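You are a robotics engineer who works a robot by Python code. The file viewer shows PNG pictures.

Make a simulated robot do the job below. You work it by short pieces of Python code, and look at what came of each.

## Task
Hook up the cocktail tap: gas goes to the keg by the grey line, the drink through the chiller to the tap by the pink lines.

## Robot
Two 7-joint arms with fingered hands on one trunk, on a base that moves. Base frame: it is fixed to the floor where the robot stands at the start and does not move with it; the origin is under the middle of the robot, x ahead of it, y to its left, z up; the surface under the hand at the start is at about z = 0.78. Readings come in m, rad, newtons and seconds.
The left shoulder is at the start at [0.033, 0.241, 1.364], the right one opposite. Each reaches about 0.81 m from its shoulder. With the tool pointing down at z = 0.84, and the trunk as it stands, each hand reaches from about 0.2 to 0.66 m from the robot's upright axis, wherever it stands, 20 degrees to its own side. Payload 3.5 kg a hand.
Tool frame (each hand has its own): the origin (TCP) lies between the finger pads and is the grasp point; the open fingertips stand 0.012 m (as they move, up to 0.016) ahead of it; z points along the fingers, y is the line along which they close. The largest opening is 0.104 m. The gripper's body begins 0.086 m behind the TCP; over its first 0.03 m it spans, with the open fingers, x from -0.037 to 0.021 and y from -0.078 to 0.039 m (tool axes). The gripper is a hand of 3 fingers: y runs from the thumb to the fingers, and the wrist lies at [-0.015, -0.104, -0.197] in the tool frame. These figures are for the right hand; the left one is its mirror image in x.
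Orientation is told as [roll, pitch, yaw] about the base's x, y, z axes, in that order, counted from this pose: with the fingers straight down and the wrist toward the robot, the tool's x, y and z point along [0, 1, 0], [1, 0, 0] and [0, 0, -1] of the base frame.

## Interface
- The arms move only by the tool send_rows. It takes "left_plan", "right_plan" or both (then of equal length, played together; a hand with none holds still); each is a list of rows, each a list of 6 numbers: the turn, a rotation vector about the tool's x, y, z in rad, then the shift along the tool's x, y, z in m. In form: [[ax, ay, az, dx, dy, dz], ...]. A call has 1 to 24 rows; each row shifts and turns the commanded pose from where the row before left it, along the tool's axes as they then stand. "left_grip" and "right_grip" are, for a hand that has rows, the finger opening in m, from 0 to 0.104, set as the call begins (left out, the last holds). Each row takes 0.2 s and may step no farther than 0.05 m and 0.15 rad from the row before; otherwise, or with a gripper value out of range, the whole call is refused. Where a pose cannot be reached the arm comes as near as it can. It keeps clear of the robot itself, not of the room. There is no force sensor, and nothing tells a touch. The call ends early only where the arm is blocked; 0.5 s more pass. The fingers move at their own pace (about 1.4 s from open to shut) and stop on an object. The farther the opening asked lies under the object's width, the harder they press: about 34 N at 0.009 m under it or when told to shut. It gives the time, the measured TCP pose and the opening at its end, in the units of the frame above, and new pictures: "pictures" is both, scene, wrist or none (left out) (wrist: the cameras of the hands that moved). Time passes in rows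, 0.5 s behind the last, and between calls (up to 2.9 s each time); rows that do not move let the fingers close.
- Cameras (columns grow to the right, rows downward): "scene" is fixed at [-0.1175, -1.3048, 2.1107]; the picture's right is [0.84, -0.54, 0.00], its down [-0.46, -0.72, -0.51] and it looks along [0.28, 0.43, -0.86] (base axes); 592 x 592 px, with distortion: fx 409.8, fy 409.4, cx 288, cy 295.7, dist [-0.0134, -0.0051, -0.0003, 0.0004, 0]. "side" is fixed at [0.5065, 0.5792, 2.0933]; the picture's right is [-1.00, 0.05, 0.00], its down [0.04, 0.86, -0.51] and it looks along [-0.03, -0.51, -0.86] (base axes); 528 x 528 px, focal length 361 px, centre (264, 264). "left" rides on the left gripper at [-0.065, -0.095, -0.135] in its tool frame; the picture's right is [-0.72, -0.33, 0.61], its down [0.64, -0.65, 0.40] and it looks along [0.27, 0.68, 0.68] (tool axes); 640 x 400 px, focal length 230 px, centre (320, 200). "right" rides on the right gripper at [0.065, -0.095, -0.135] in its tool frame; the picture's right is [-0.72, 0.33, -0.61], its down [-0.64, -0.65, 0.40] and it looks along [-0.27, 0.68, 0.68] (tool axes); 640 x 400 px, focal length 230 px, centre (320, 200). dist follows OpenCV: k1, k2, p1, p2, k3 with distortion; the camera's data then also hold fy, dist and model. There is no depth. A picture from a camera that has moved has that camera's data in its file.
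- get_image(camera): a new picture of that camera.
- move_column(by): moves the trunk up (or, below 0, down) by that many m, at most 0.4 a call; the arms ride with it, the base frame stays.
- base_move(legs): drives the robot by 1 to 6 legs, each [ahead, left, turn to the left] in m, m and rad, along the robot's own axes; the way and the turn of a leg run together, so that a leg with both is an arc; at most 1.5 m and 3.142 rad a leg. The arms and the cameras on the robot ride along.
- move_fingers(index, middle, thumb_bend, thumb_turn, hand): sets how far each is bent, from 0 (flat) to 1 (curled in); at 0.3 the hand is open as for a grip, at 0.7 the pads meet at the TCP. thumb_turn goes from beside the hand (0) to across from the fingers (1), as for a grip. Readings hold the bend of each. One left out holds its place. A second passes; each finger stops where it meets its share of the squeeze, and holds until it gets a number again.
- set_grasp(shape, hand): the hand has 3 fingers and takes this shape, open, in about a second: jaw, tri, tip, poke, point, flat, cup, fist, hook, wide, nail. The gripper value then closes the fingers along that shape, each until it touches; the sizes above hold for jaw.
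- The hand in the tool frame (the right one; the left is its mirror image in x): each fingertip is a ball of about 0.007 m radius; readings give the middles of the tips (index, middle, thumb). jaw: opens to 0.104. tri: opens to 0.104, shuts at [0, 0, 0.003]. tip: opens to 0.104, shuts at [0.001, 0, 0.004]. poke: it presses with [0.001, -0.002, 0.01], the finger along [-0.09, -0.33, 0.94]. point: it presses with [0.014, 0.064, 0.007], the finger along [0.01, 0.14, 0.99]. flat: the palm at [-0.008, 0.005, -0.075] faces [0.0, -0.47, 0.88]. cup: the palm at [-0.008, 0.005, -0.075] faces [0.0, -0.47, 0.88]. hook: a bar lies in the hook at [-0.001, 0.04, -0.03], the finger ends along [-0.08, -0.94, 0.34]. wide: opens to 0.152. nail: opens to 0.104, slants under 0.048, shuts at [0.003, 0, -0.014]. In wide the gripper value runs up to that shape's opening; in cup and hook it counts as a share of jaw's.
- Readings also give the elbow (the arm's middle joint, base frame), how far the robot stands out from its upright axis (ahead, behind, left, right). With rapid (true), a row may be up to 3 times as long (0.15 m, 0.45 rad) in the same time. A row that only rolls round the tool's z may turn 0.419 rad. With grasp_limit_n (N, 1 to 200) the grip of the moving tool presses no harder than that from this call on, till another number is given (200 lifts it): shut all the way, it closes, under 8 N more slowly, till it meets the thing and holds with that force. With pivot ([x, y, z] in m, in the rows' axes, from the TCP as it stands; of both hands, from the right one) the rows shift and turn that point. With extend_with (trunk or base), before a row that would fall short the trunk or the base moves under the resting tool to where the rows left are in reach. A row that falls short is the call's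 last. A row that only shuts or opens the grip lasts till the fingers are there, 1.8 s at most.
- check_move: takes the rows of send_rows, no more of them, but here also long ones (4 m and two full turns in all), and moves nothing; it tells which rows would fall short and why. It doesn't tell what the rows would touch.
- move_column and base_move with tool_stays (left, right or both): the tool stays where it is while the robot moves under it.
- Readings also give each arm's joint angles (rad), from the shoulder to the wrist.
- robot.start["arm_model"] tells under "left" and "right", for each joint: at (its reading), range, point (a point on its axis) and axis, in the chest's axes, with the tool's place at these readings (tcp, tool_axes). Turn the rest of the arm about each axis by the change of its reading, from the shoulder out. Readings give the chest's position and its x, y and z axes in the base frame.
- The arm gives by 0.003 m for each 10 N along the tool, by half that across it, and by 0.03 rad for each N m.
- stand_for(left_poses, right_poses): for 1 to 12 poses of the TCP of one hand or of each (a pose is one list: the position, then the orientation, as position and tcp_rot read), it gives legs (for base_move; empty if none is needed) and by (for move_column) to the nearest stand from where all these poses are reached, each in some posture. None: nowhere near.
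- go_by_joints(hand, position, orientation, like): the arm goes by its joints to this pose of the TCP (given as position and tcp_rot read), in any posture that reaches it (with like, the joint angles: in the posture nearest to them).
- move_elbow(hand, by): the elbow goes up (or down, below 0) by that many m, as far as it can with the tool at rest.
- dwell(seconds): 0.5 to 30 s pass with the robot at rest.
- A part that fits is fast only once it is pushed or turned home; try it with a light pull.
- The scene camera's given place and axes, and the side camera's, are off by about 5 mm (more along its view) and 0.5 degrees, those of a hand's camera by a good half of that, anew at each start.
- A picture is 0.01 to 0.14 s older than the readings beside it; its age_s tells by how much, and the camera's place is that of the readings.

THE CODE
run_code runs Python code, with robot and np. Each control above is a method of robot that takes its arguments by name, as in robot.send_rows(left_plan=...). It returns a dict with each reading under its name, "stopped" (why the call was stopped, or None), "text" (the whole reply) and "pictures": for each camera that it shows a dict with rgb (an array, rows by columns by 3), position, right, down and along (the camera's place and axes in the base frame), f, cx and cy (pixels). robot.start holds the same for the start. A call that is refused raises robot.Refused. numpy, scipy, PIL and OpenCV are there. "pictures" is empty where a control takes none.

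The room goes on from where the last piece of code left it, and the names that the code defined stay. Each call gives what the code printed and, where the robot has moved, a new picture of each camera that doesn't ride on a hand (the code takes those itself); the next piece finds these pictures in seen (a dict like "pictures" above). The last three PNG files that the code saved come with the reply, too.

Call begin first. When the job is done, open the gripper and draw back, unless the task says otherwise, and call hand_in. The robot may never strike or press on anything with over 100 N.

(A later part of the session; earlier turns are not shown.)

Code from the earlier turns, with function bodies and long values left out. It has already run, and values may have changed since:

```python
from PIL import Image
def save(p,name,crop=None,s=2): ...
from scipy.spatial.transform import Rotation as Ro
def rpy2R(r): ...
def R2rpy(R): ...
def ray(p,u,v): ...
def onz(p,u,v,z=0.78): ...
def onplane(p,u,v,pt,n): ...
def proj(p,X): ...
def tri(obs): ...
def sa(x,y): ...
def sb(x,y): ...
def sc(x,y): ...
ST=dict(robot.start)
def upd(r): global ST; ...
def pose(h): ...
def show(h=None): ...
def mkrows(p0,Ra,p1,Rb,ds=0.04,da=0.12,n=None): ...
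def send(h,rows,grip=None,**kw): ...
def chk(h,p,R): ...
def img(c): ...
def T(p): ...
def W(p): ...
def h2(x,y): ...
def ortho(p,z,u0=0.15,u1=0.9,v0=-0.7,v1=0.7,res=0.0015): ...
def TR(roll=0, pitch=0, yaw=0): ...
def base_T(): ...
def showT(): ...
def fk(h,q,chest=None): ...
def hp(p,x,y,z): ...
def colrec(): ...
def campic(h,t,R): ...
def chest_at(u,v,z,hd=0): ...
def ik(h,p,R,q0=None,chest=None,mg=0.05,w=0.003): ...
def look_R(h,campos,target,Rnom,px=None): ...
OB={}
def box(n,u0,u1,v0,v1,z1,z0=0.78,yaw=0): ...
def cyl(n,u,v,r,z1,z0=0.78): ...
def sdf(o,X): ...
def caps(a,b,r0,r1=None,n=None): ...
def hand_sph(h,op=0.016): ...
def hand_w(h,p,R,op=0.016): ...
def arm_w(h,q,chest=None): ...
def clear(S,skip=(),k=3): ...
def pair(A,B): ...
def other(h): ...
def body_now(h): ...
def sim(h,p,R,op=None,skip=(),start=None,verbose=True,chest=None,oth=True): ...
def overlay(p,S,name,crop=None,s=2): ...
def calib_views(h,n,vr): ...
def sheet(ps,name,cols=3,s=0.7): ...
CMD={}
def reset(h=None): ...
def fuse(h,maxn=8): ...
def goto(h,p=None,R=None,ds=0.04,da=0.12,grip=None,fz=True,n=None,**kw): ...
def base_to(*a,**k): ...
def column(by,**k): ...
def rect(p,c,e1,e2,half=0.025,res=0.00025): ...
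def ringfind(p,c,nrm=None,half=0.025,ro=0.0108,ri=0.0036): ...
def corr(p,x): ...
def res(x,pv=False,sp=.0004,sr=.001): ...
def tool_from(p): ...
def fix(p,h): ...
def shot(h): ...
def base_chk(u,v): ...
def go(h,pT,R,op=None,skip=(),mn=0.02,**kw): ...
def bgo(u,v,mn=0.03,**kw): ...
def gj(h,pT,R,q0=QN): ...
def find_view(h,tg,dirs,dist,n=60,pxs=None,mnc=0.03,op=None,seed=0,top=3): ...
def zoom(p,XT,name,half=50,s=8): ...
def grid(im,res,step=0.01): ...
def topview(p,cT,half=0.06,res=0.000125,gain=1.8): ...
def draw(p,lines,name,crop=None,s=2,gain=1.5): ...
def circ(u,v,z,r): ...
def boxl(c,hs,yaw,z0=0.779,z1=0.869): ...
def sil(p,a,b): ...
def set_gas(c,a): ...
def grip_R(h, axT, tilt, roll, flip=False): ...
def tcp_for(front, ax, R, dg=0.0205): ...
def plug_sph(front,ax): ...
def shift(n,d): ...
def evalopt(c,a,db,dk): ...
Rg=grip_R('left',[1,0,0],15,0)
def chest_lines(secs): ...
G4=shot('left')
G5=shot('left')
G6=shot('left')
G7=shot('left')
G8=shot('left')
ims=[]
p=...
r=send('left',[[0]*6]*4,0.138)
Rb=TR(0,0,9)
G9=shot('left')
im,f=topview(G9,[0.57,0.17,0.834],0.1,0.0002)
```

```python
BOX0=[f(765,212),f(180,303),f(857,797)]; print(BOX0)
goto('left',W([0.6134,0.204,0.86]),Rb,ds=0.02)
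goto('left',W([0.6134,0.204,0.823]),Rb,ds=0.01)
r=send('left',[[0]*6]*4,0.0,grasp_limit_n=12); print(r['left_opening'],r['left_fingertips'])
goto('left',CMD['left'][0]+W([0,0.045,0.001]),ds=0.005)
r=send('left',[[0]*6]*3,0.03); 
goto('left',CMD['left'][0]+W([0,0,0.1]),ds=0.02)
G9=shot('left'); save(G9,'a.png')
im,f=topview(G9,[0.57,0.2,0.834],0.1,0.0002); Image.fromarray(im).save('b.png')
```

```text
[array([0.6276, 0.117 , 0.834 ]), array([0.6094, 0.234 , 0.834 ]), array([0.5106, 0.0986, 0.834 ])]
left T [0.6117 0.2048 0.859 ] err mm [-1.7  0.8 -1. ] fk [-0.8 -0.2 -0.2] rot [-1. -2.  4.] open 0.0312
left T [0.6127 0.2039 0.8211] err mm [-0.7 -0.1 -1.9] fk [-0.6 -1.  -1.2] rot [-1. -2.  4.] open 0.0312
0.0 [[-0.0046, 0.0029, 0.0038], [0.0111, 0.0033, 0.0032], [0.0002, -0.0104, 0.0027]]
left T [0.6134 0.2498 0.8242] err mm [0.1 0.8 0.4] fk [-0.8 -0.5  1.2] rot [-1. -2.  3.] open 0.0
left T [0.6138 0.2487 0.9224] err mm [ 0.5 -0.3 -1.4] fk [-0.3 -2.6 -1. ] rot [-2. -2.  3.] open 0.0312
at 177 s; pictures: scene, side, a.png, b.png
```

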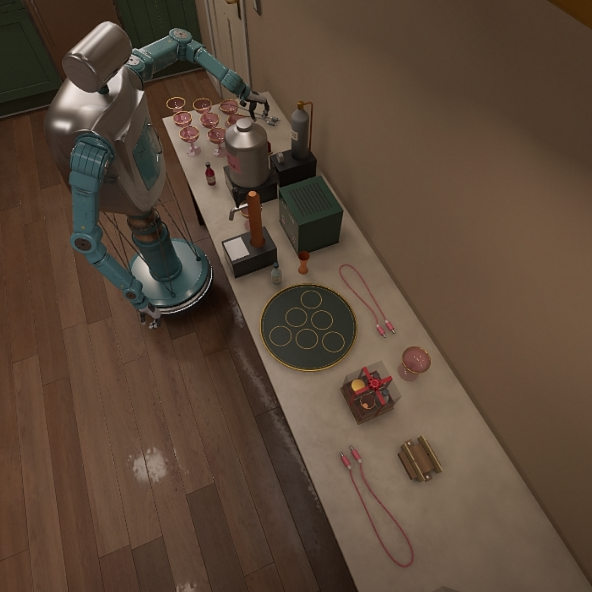

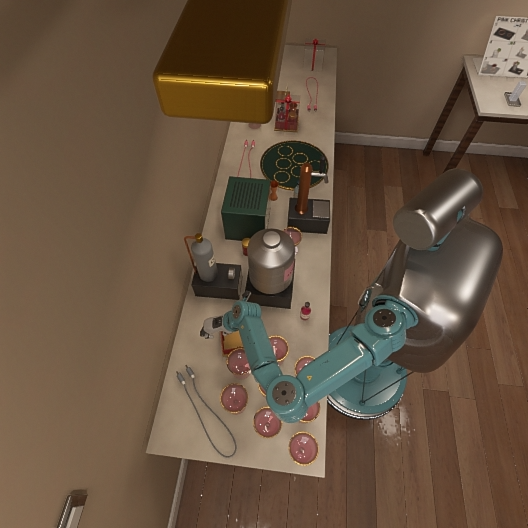

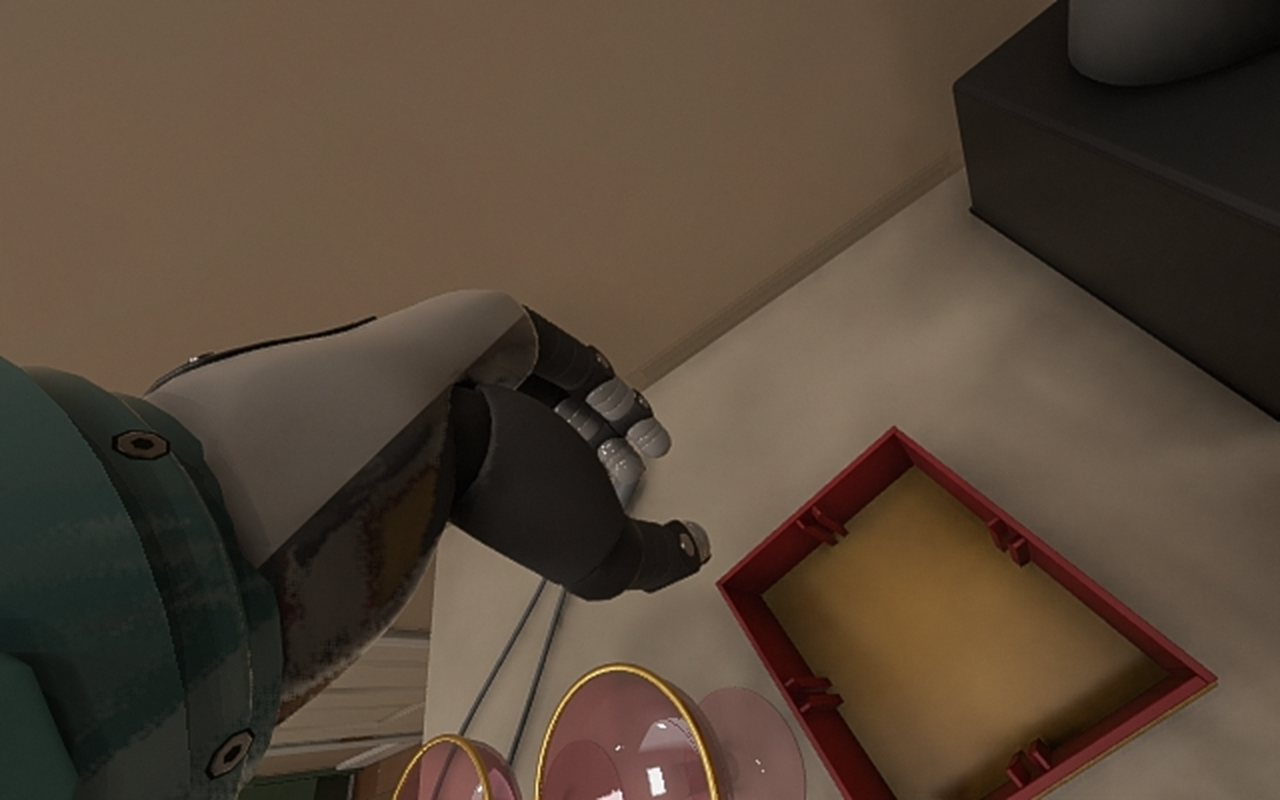

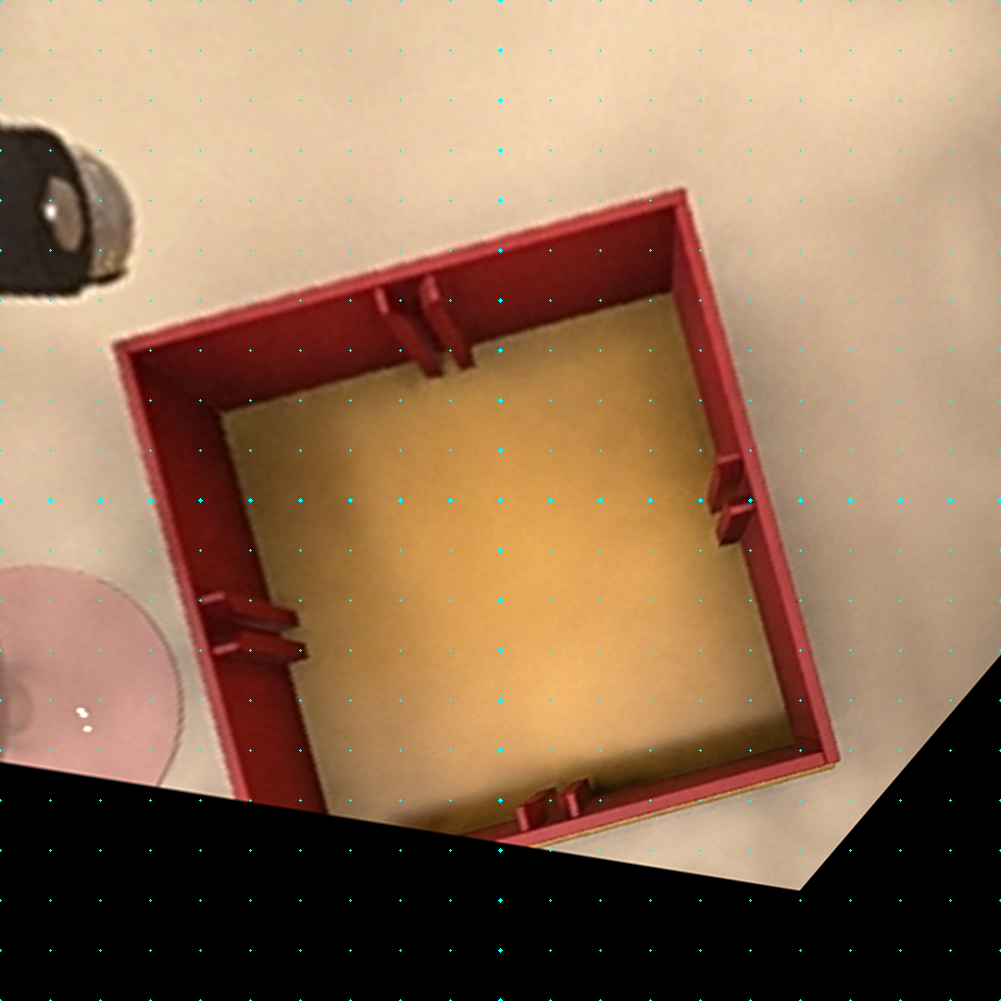

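```python
def set_rbox(c,yaw): OB['rbox']=('b',np.array([*c,0.807]),np.array([0.06,0.06,0.028]),np.radians(yaw))
set_rbox((0.56,0.205),15)
for a in(27,32,36,40,45):
  for cv in(0.01,0.02,0.03,0.04):
    cu=0.80-0.09*np.cos(np.radians(a))-0.055*np.sin(np.radians(a))
    port,ax=set_gas((cu,cv),a); best=(-9,)
    for tilt in(12,):
      for roll in(0,5,10,15,20,25,30):
        R=grip_R('left',ax,tilt,roll); w=clear(plug_sph(port-ax*0.018,ax),skip=('gasb',))
        for d,op in((0.018,0.019),(0,0.019),(0,0.03)):
            w+=clear(hand_w('left',W(tcp_for(port-ax*d,ax,R)),R,op),skip=('gasb','gauge'))
        best=max(best,(*sorted(w)[0],roll))
    print(a,round(cu,3),cv,'rear',np.round(np.array([cu,cv])+0.09*ax[:2],3),best)
_=set_gas((0.672,-0.005),0)
```

```text
27 0.695 0.01 rear [ 0.775 -0.031] (-0.0058, 'kegb', 30)
27 0.695 0.02 rear [ 0.775 -0.021] (-0.0019, 'kegb', 30)
27 0.695 0.03 rear [ 0.775 -0.011] (0.0039, 'kegb', 25)
27 0.695 0.04 rear [ 0.775 -0.001] (0.0038, 'kegb', 15)
32 0.695 0.01 rear [ 0.771 -0.038] (0.0021, 'kegb', 30)
32 0.695 0.02 rear [ 0.771 -0.028] (0.0068, 'kegb', 25)
32 0.695 0.03 rear [ 0.771 -0.018] (0.0066, 'kegb', 15)
32 0.695 0.04 rear [ 0.771 -0.008] (0.006, 'kegb', 5)
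36 0.695 0.01 rear [ 0.768 -0.043] (0.0084, 'rbox', 30)
36 0.695 0.02 rear [ 0.768 -0.033] (0.0112, 'rbox', 20)
36 0.695 0.03 rear [ 0.768 -0.023] (0.0083, 'rbox', 10)
36 0.695 0.04 rear [ 0.768 -0.013] (0.0058, 'rbox', 0)
40 0.696 0.01 rear [ 0.765 -0.048] (0.0151, 'kegb', 20)
40 0.696 0.02 rear [ 0.765 -0.038] (0.0133, 'kegb', 10)
40 0.696 0.03 rear [ 0.765 -0.028] (0.0104, 'rbox', 0)
40 0.696 0.04 rear [ 0.765 -0.018] (0.0032, 'rbox', 0)
45 0.697 0.01 rear [ 0.761 -0.054] (0.0196, 'kegb', 10)
45 0.697 0.02 rear [ 0.761 -0.044] (0.0155, 'rbox', 0)
45 0.697 0.03 rear [ 0.761 -0.034] (0.0071, 'rbox', 0)
45 0.697 0.04 rear [ 0.761 -0.024] (-0.0025, 'rbox', 5)
at 177 s; pictures: none, as the robot has not moved
```

```python
go('left',[0.63,0.2,1.02],TR(0,0,-40))
go('left',[0.625,0.12,1.03],Rg)
upd(robot.set_grasp(shape='wide',hand='left')); send('left',[[0]*6]*2,0.138,grasp_limit_n=200)
go('left',[0.625,-0.005,0.97],Rg,mn=0.01,ds=0.02)
goto('left',W([0.626,-0.005,0.90]),Rg,ds=0.02)
goto('left',W([0.626,-0.005,0.849]),Rg,ds=0.008)
r=send('left',[[0]*6]*5,0.09,grasp_limit_n=36); print(r['left_opening'],r['left_fingertips'],T(r['left_position']))
goto('left',CMD['left'][0]+W([0,0,0.008]),ds=0.002,fz=False)
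def arc(h,piv,deg,n,**kw):
    p0,Ra,_=CMD[h]; rows=[]; pv=W([*piv,0])
    for i in range(n):
        Rz=Ro.from_euler('z',np.radians(deg)/n).as_matrix(); p1=pv+Rz@(p0-pv); Rb=Rz@Ra
        rows+=mkrows(p0,Ra,p1,Rb,n=1); p0,Ra=p1,Rb
    r=send(h,rows,**kw); CMD[h][0]=p0;CMD[h][1]=Ra; p2,R2=pose(h)
    print('T',T(p2),'err',(T(p2-p0)*1000).round(1),'rot',(T(Ro.from_matrix(R2@Ra.T).as_rotvec())*1000).round(0),r[h+'_opening'],r[h+'_fingertips'],r['stopped'])
arc('left',(0.762,-0.004),-4,4)
p=shot('left'); draw(p,boxl([0.673,-0.004],[0.09,0.055],0),'a.png')
```

```text
sim left ikerr 0.0000 [(0.0715, 'h:g0'), (0.096, 'h:rbox'), (0.0974, 'h:keg'), (0.1269, 'h:wall')] other 0.351 q [ 1.51  1.25 -1.37  1.72  1.36 -0.98  0.27]
left T [0.6324 0.1982 1.0201] err mm [ 2.4 -1.8  0.1] fk [ 1.8 -2.3  0.6] rot [-1. -3.  2.] open 0.0312
sim left ikerr 0.0000 [(0.0597, 'h:gas'), (0.0806, 'h:keg'), (0.1122, 'h:kegn'), (0.1302, 'h:wall')] other 0.351 q [ 1.53  1.06 -1.35  1.55  1.71 -1.   -0.76]
left T [0.624  0.1172 1.0291] err mm [-1.  -2.8 -0.9] fk [-0.5 -1.4 -0.8] rot [-2.  3. -5.] open 0.0312
sim left ikerr 0.0000 [(0.022, 'h:gas'), (0.0277, 'h:keg'), (0.041, 'a:gas'), (0.0472, 'a:keg')] other 0.351 q [ 1.49  0.7  -1.44  1.33  1.55 -0.86 -0.62]
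left T [ 0.6248 -0.0049  0.968 ] err mm [-0.2  0.1 -2. ] fk [ 0.4 -0.2 -1.9] rot [ 0.  3. -3.] open 0.1386
left T [ 0.6257 -0.0068  0.8991] err mm [-0.3 -1.8 -0.9] fk [-1.1 -2.2 -1.4] rot [ 0.  3. -3.] open 0.1386
left T [ 0.6254 -0.0043  0.8481] err mm [-0.6  0.7 -0.9] fk [-1.1 -0.3  0.2] rot [ 0.  2. -3.] open 0.1386
0.1232 [[-0.0062, 0.0664, -0.0013], [0.0109, 0.061, 0.0022], [-0.0008, -0.0743, -0.0073]] [ 0.6245 -0.0068  0.8506]
left T [ 0.6249 -0.0075  0.8566] err mm [-1.1 -2.6 -0.3] fk [-1.1 -2.3 -2. ] rot [ 4.  4. -3.] open 0.1206
T [ 0.6255 -0.0009  0.8588] err [-0.7 -5.5  1.9] rot [-3.  4.  9.] 0.1098 [[-0.0052, 0.0645, 0.0005], [0.0101, 0.0568, 0.0044], [0.0001, -0.0634, -0.0003]] None
at 194 s; pictures: scene, side, a.png
```

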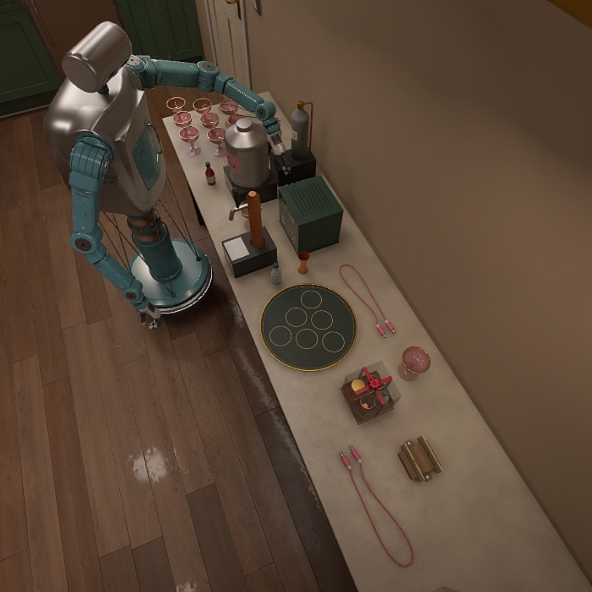

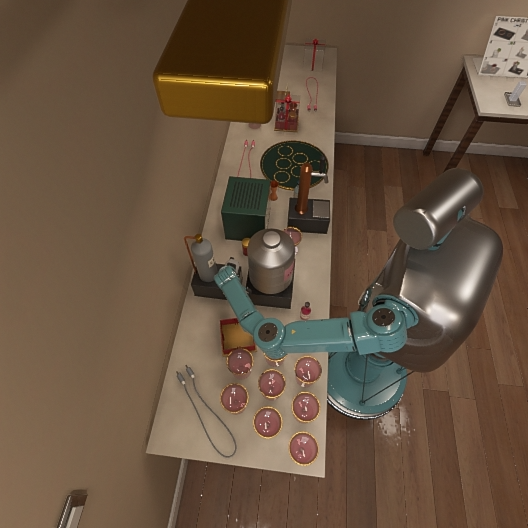

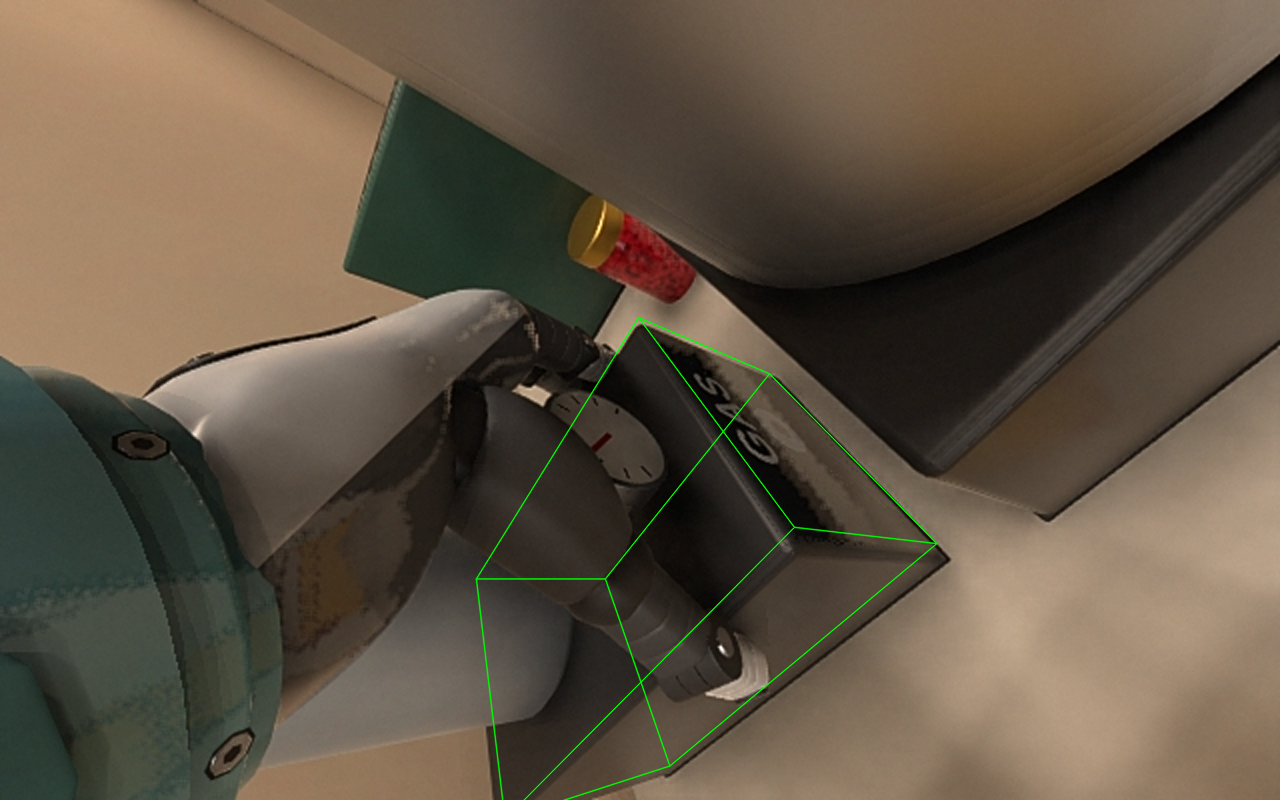

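```python
goto('left',CMD['left'][0]+W([0,0,0.007]),ds=0.002,fz=False)
arc('left',(0.762,-0.004),-4,5)
arc('left',(0.762,-0.004),-4,5)
p=shot('left'); save(p,'a.png'); im,f=topview(p,[0.63,0.04,0.779],0.1,0.0002); Image.fromarray(im).save('b.png')
```

```text
left T [ 0.624  -0.0001  0.861 ] err mm [-2.2 -4.6 -2.9] fk [-1.3 -4.8 -4.2] rot [-2.  7.  4.] open 0.1094
T [0.6239 0.0101 0.8625] err [-3.2 -4.  -1.4] rot [-0.  6.  7.] 0.1075 [[-0.0061, 0.0633, 0.0], [0.01, 0.0596, 0.0049], [-0.001, -0.0616, 0.0005]] None
T [0.6257 0.0167 0.8647] err [-3.  -6.7  0.8] rot [7. 8. 6.] 0.0997 [[-0.0058, 0.0619, 0.0014], [0.0112, 0.0586, 0.005], [-0.001, -0.0616, 0.0005]] None
at 199 s; pictures: scene, side, a.png, b.png
```

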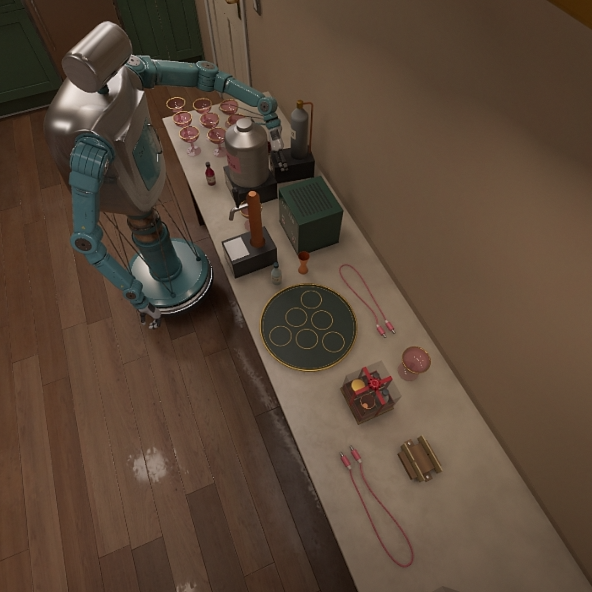

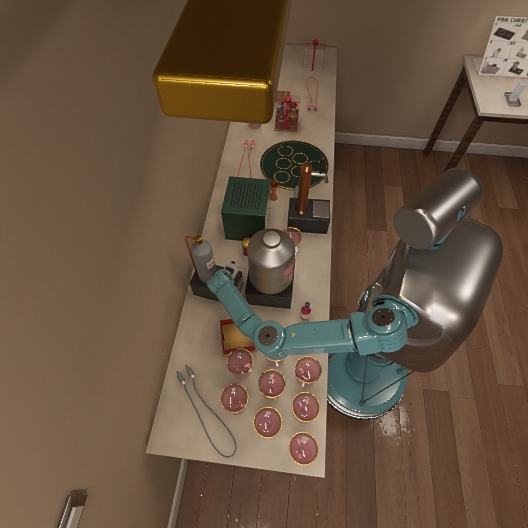

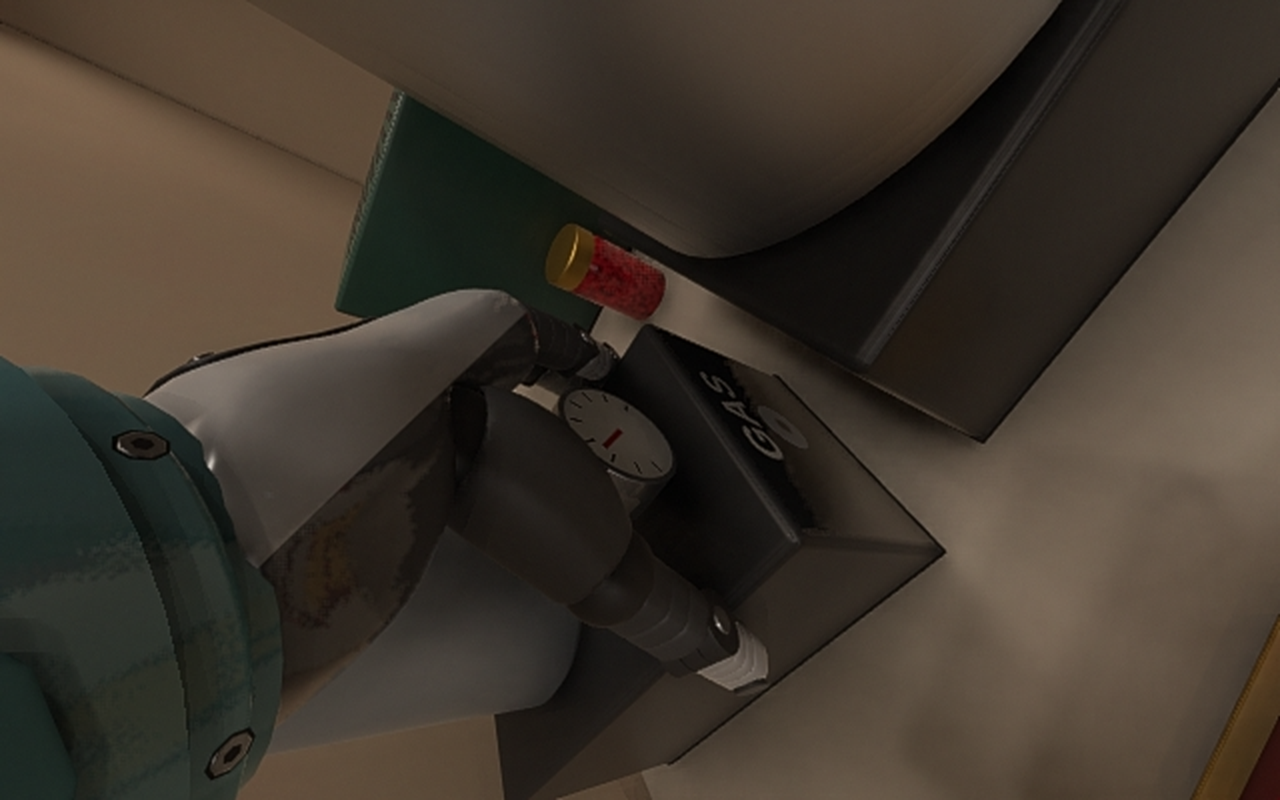

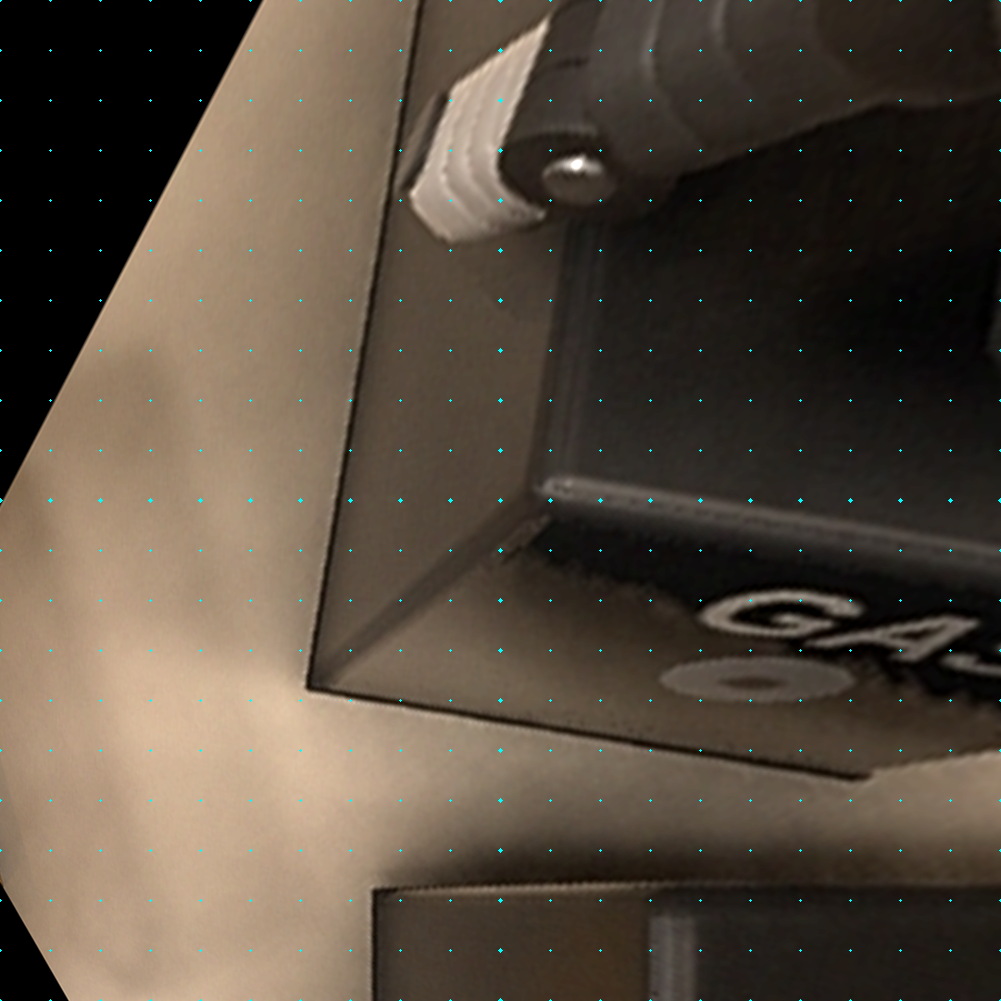

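```python
print('top FL',hp(p,797,540,0.868),'bottom FL',hp(p,945,551,0.779))
def gaspose(FL,FR):
    d=np.array(FL[:2])-np.array(FR[:2]); m=d/np.linalg.norm(d); ax=np.array([m[1],-m[0]]); a=np.degrees(np.arctan2(m[0],m[1]))
    c=np.array(FL[:2])-0.0565*m+0.0915*ax; print('gas c',c,'a %.1f'%a,'w %.4f'%np.linalg.norm(d)); return c,a
GC,GA=gaspose(f(308,689),f(872,778))
def gas_grip(GC,GA,z=0.848,back=0.04):
    port,ax=set_gas(GC,GA); R=grip_R('left',ax,15,0); t=port+ax*back; t[2]=z; return t,R
t,R=gas_grip(GC,GA)
goto('left',pose('left')[0],R,fz=False,ds=0.003)
send('left',[[0]*6]*6,0.136); print(ST['left_opening'])
goto('left',W(t),R,ds=0.005)
r=send('left',[[0]*6]*14,0.09); print(r['left_opening'],r['left_fingertips'],T(r['left_position']))
goto('left',CMD['left'][0]+W([0,0,0.006]),ds=0.003,fz=False)
piv=GC+0.075*np.array([np.cos(np.radians(GA)),-np.sin(np.radians(GA))])
arc('left',piv,-6,6)
arc('left',piv,-6,6)
p=shot('left'); save(p,'a.png'); im,f=topview(p,[0.63,0.05,0.779],0.1,0.0002); Image.fromarray(im).save('b.png')
```

```text
top FL [0.5959 0.0749 0.868 ] bottom FL [0.5923 0.0786 0.779 ]
gas c [0.6738 0.0083] a 9.0 w 0.1142
left T [0.6244 0.0161 0.8629] err mm [-1.3 -0.5 -1.8] fk [-1.8  0.3 -2.1] rot [-5.  7. -7.] open 0.0994
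0.1375
left T [0.6232 0.0161 0.8487] err mm [-1.2  0.   0.7] fk [-0.4 -0.8  1.1] rot [ 4. -1.  0.] open 0.1375
0.1228 [[-0.0052, 0.0651, -0.0009], [0.0105, 0.0611, 0.002], [0.0005, -0.075, -0.0066]] [0.6241 0.0154 0.8501]
left T [0.6231 0.0146 0.8525] err mm [-1.1 -1.5 -1.6] fk [-0.9 -2.  -1.3] rot [ 3.  0. -1.] open 0.1224
T [0.6252 0.0237 0.8558] err [-1.7 -5.3  1.7] rot [-0.  1.  6.] 0.1208 [[-0.0048, 0.0679, -0.0018], [0.0105, 0.0611, 0.002], [-0.0001, -0.0725, -0.0053]] None
T [0.628  0.0333 0.8558] err [-3.  -8.1  1.7] rot [-6.  3.  3.] 0.1208 [[-0.0048, 0.0679, -0.0018], [0.0105, 0.0611, 0.002], [-0.0001, -0.0725, -0.0053]] None
at 212 s; pictures: scene, side, a.png, b.png
```

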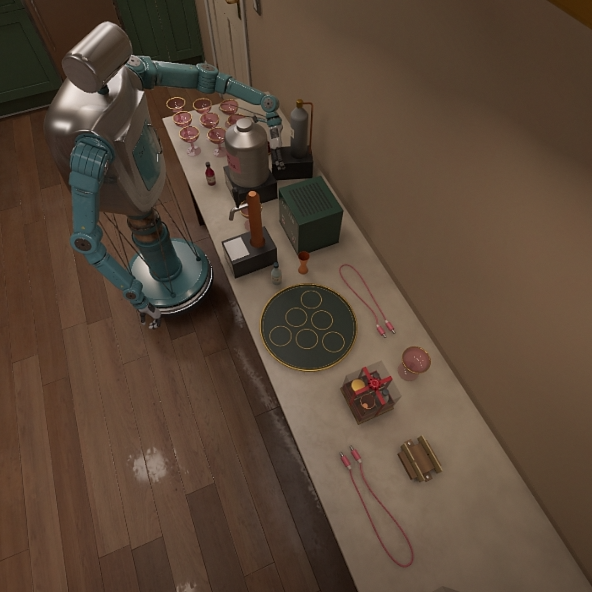

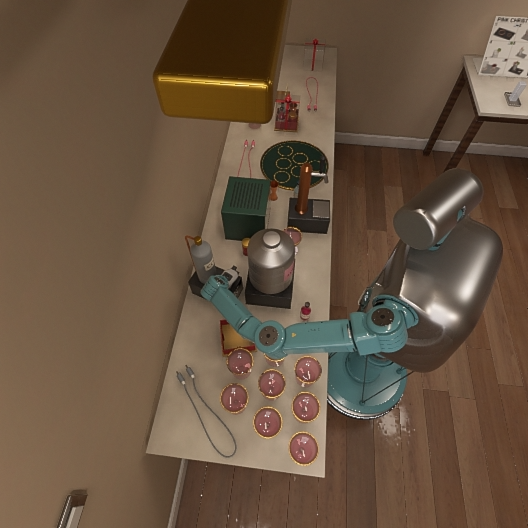

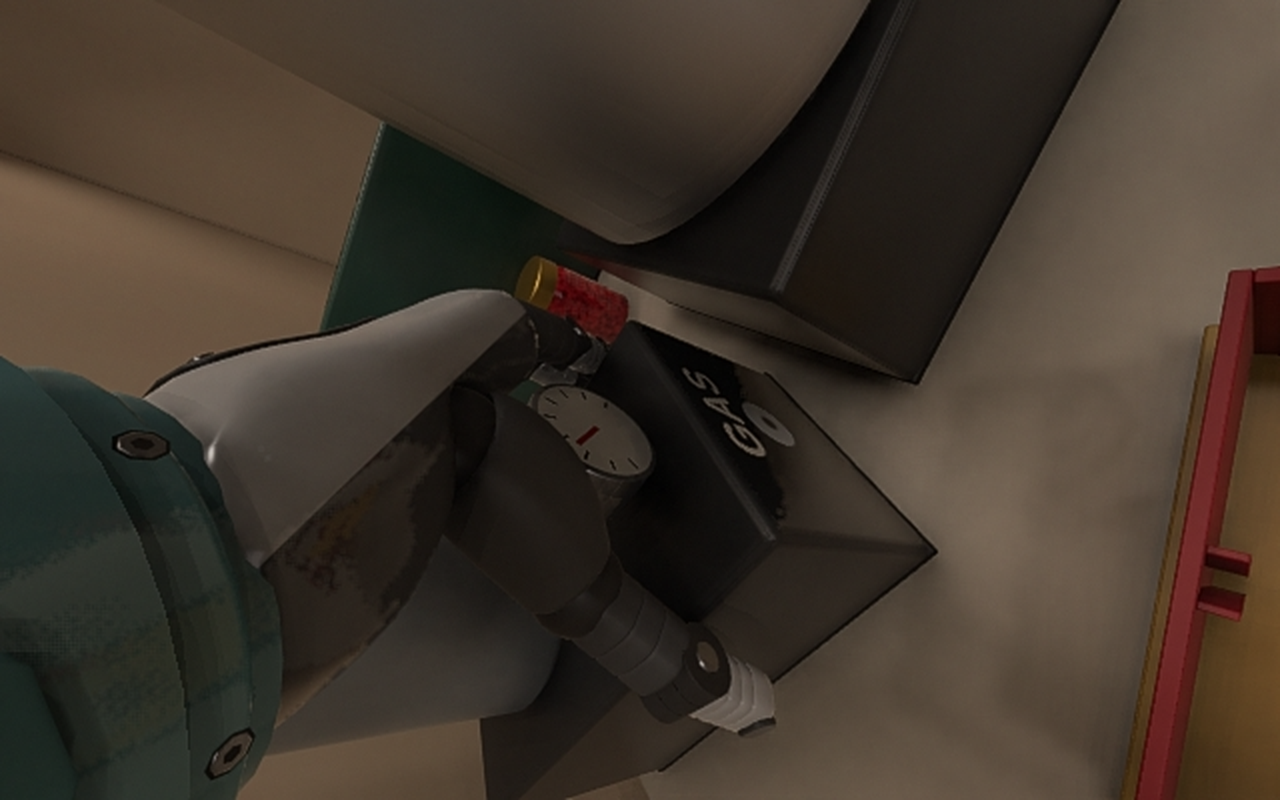

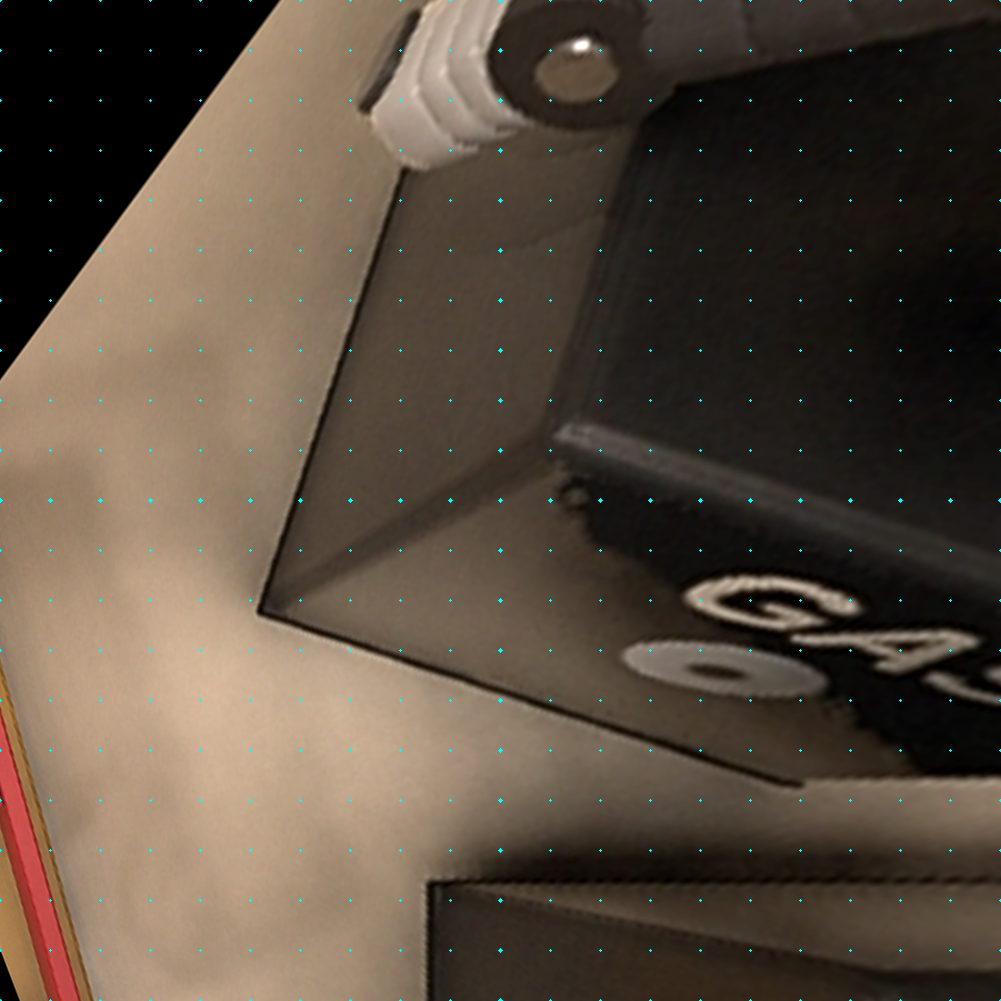

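```python
GC,GA=gaspose(f(259,612),f(803,785))
t,R=gas_grip(GC,GA,0.8535,0.03)
goto('left',pose('left')[0],R,fz=False,ds=0.003)
send('left',[[0]*6]*6,0.136); print(ST['left_opening'])
goto('left',W(t),R,ds=0.005)
r=send('left',[[0]*6]*12,0.09); print(r['left_opening'],r['left_fingertips'],T(r['left_position']))
goto('left',CMD['left'][0]+W([0,0,0.006]),ds=0.003,fz=False)
axv=np.array([np.cos(np.radians(GA)),-np.sin(np.radians(GA))])
piv=GC+0.06*axv
arc('left',piv,-6,6)
arc('left',piv,-5,5)
p=shot('left'); save(p,'a.png'); im,f=topview(p,[0.63,0.05,0.779],0.1,0.0002); Image.fromarray(im).save('b.png')
```

```text
gas c [0.6777 0.0166] a 17.6 w 0.1142
left T [0.6261 0.0309 0.858 ] err mm [-1.8 -2.3  2.2] fk [-3.3 -2.5  0.7] rot [-5.  2. -6.] open 0.1195
0.1362
left T [0.6187 0.0354 0.8527] err mm [-1.8  0.6 -0.8] fk [-1.7  0.1 -1.5] rot [ 2. -1. -5.] open 0.1362
0.1108 [[-0.0061, 0.0644, -0.0001], [0.0111, 0.0565, 0.004], [0.0013, -0.0649, -0.0006]] [0.6197 0.0341 0.8561]
left T [0.62   0.0342 0.8566] err mm [-0.3 -0.7 -2.8] fk [-2.2  0.9 -4. ] rot [ 0. -1. -5.] open 0.1117
T [0.6216 0.0433 0.8607] err [-3.1 -3.4  1.3] rot [ 9.  1. 15.] 0.0976 [[-0.0067, 0.0657, -0.0005], [0.0107, 0.0599, 0.0042], [-0.0006, -0.0615, 0.0002]] None
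T [0.6262 0.0498 0.8603] err [-3.1 -6.3  0.9] rot [-1.  6. 19.] 0.0987 [[-0.0059, 0.0653, -0.0006], [0.0098, 0.0607, 0.0036], [0.0003, -0.0604, 0.0008]] None
at 226 s; pictures: scene, side, a.png, b.png
```

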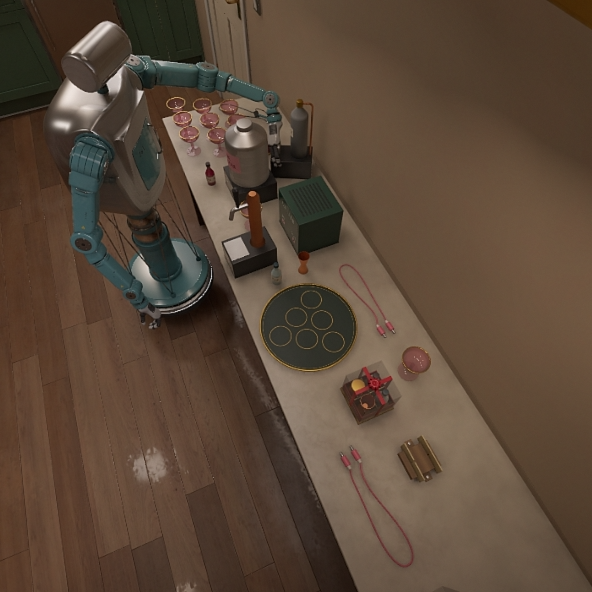

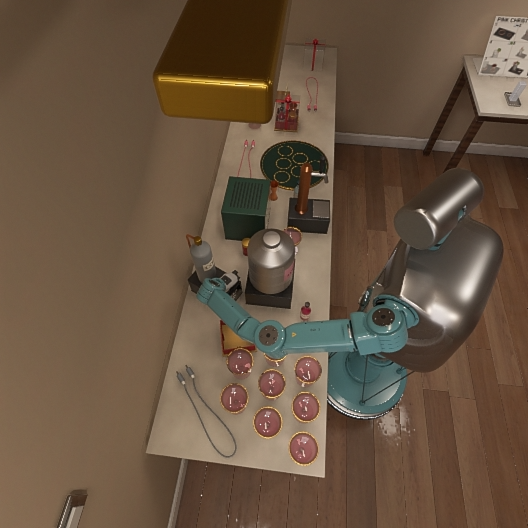

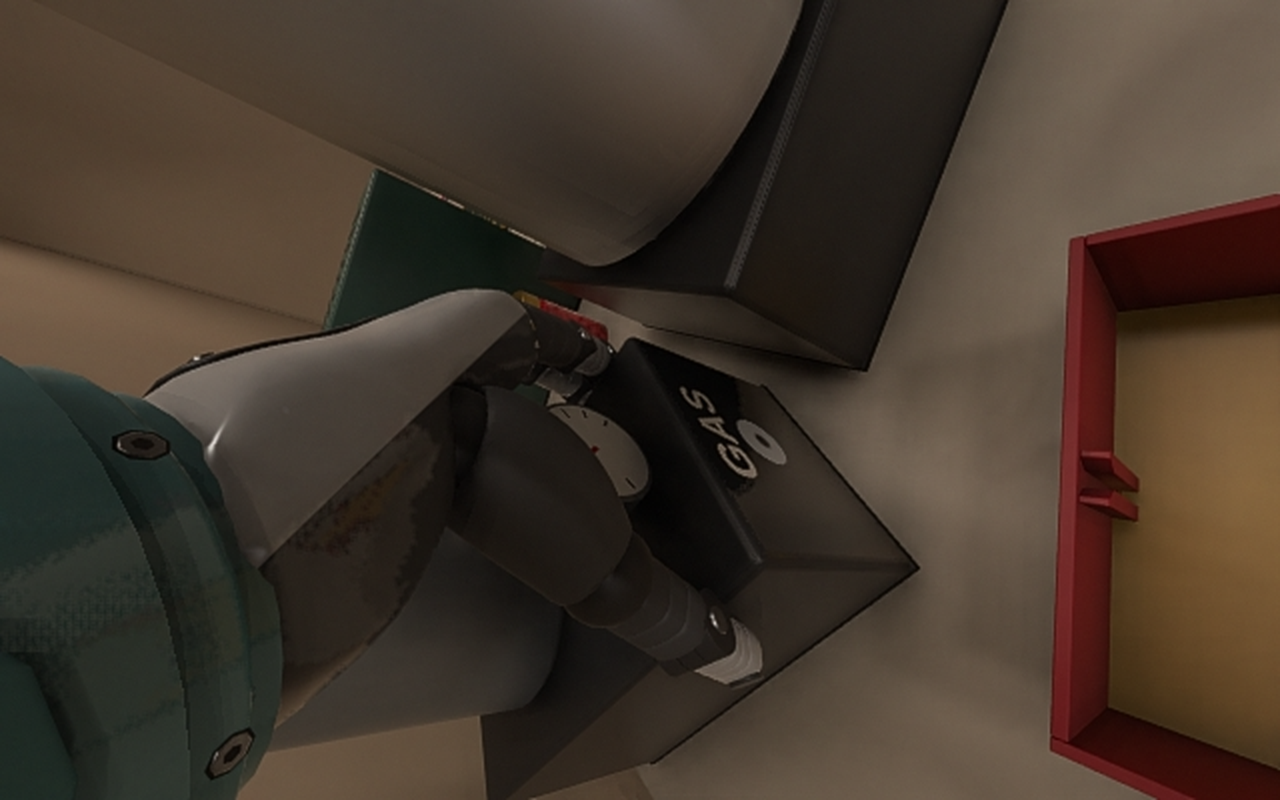

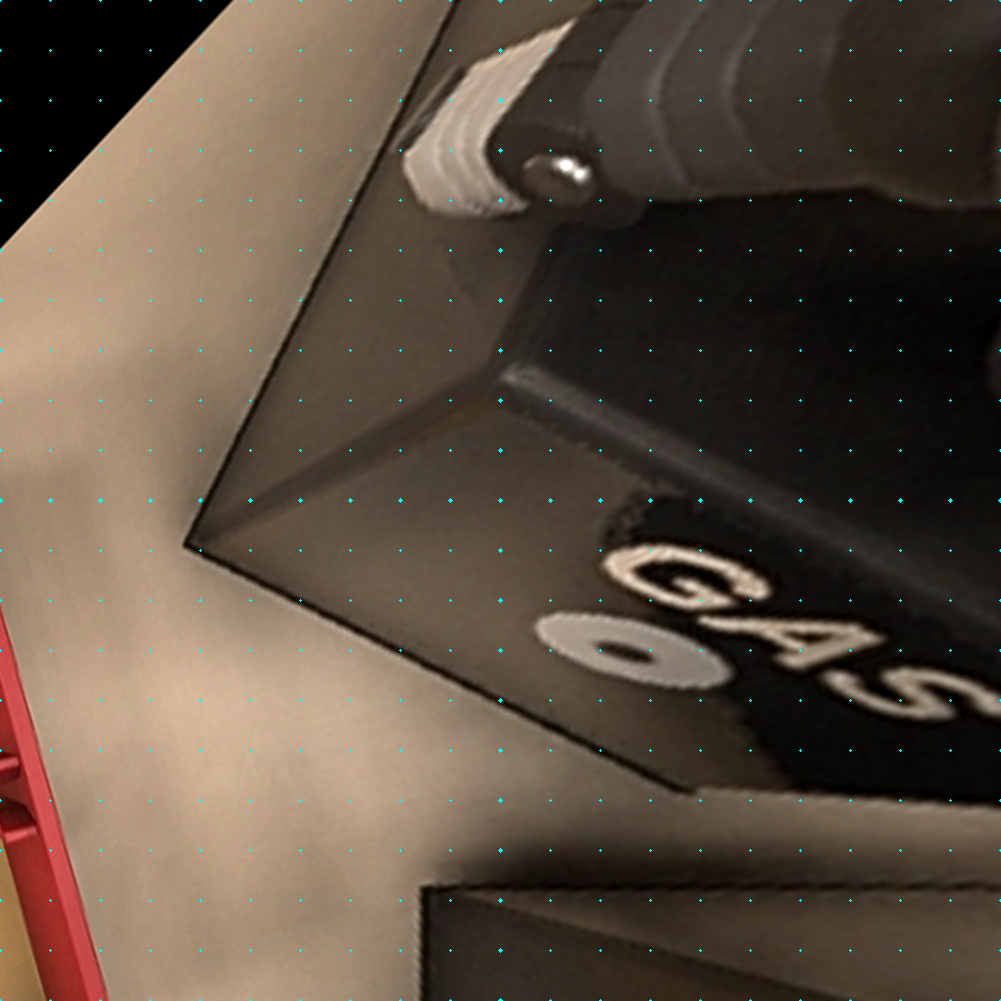

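```python
GC,GA=gaspose(f(185,545),f(693,794))
goto('left',CMD['left'][0]+W([-0.001,-0.003,0]),ds=0.002,fz=False)
for k in range(5):
    goto('left',CMD['left'][0]+W([0.004,0.0,0]),ds=0.001,fz=False)
    if np.linalg.norm(pose('left')[0]-CMD['left'][0])>0.008: break
print(ST['left_fingertips'])
p=shot('left'); save(p,'a.png'); im,f=topview(p,[0.63,0.05,0.779],0.1,0.0002); Image.fromarray(im).save('b.png')
```

```text
gas c [0.6783 0.022 ] a 26.1 w 0.1131
left T [0.6262 0.0499 0.8603] err mm [-2.2 -3.2  0.9] fk [-2.8 -0.7  1.9] rot [-1.  6. 19.] open 0.0987
left T [0.6267 0.0496 0.8604] err mm [-5.6 -3.5  1. ] fk [-4.8 -1.8  1.3] rot [-2.  7. 19.] open 0.0987
left T [0.6285 0.0494 0.8626] err mm [-7.8 -3.7  3.2] fk [-7.5 -3.4  1.7] rot [-1.  8. 13.] open 0.0987
[[-0.0081, 0.0644, 0.0005], [0.0096, 0.0591, 0.0046], [-0.0029, -0.0606, 0.0011]]
at 228 s; pictures: scene, side, a.png, b.png
```

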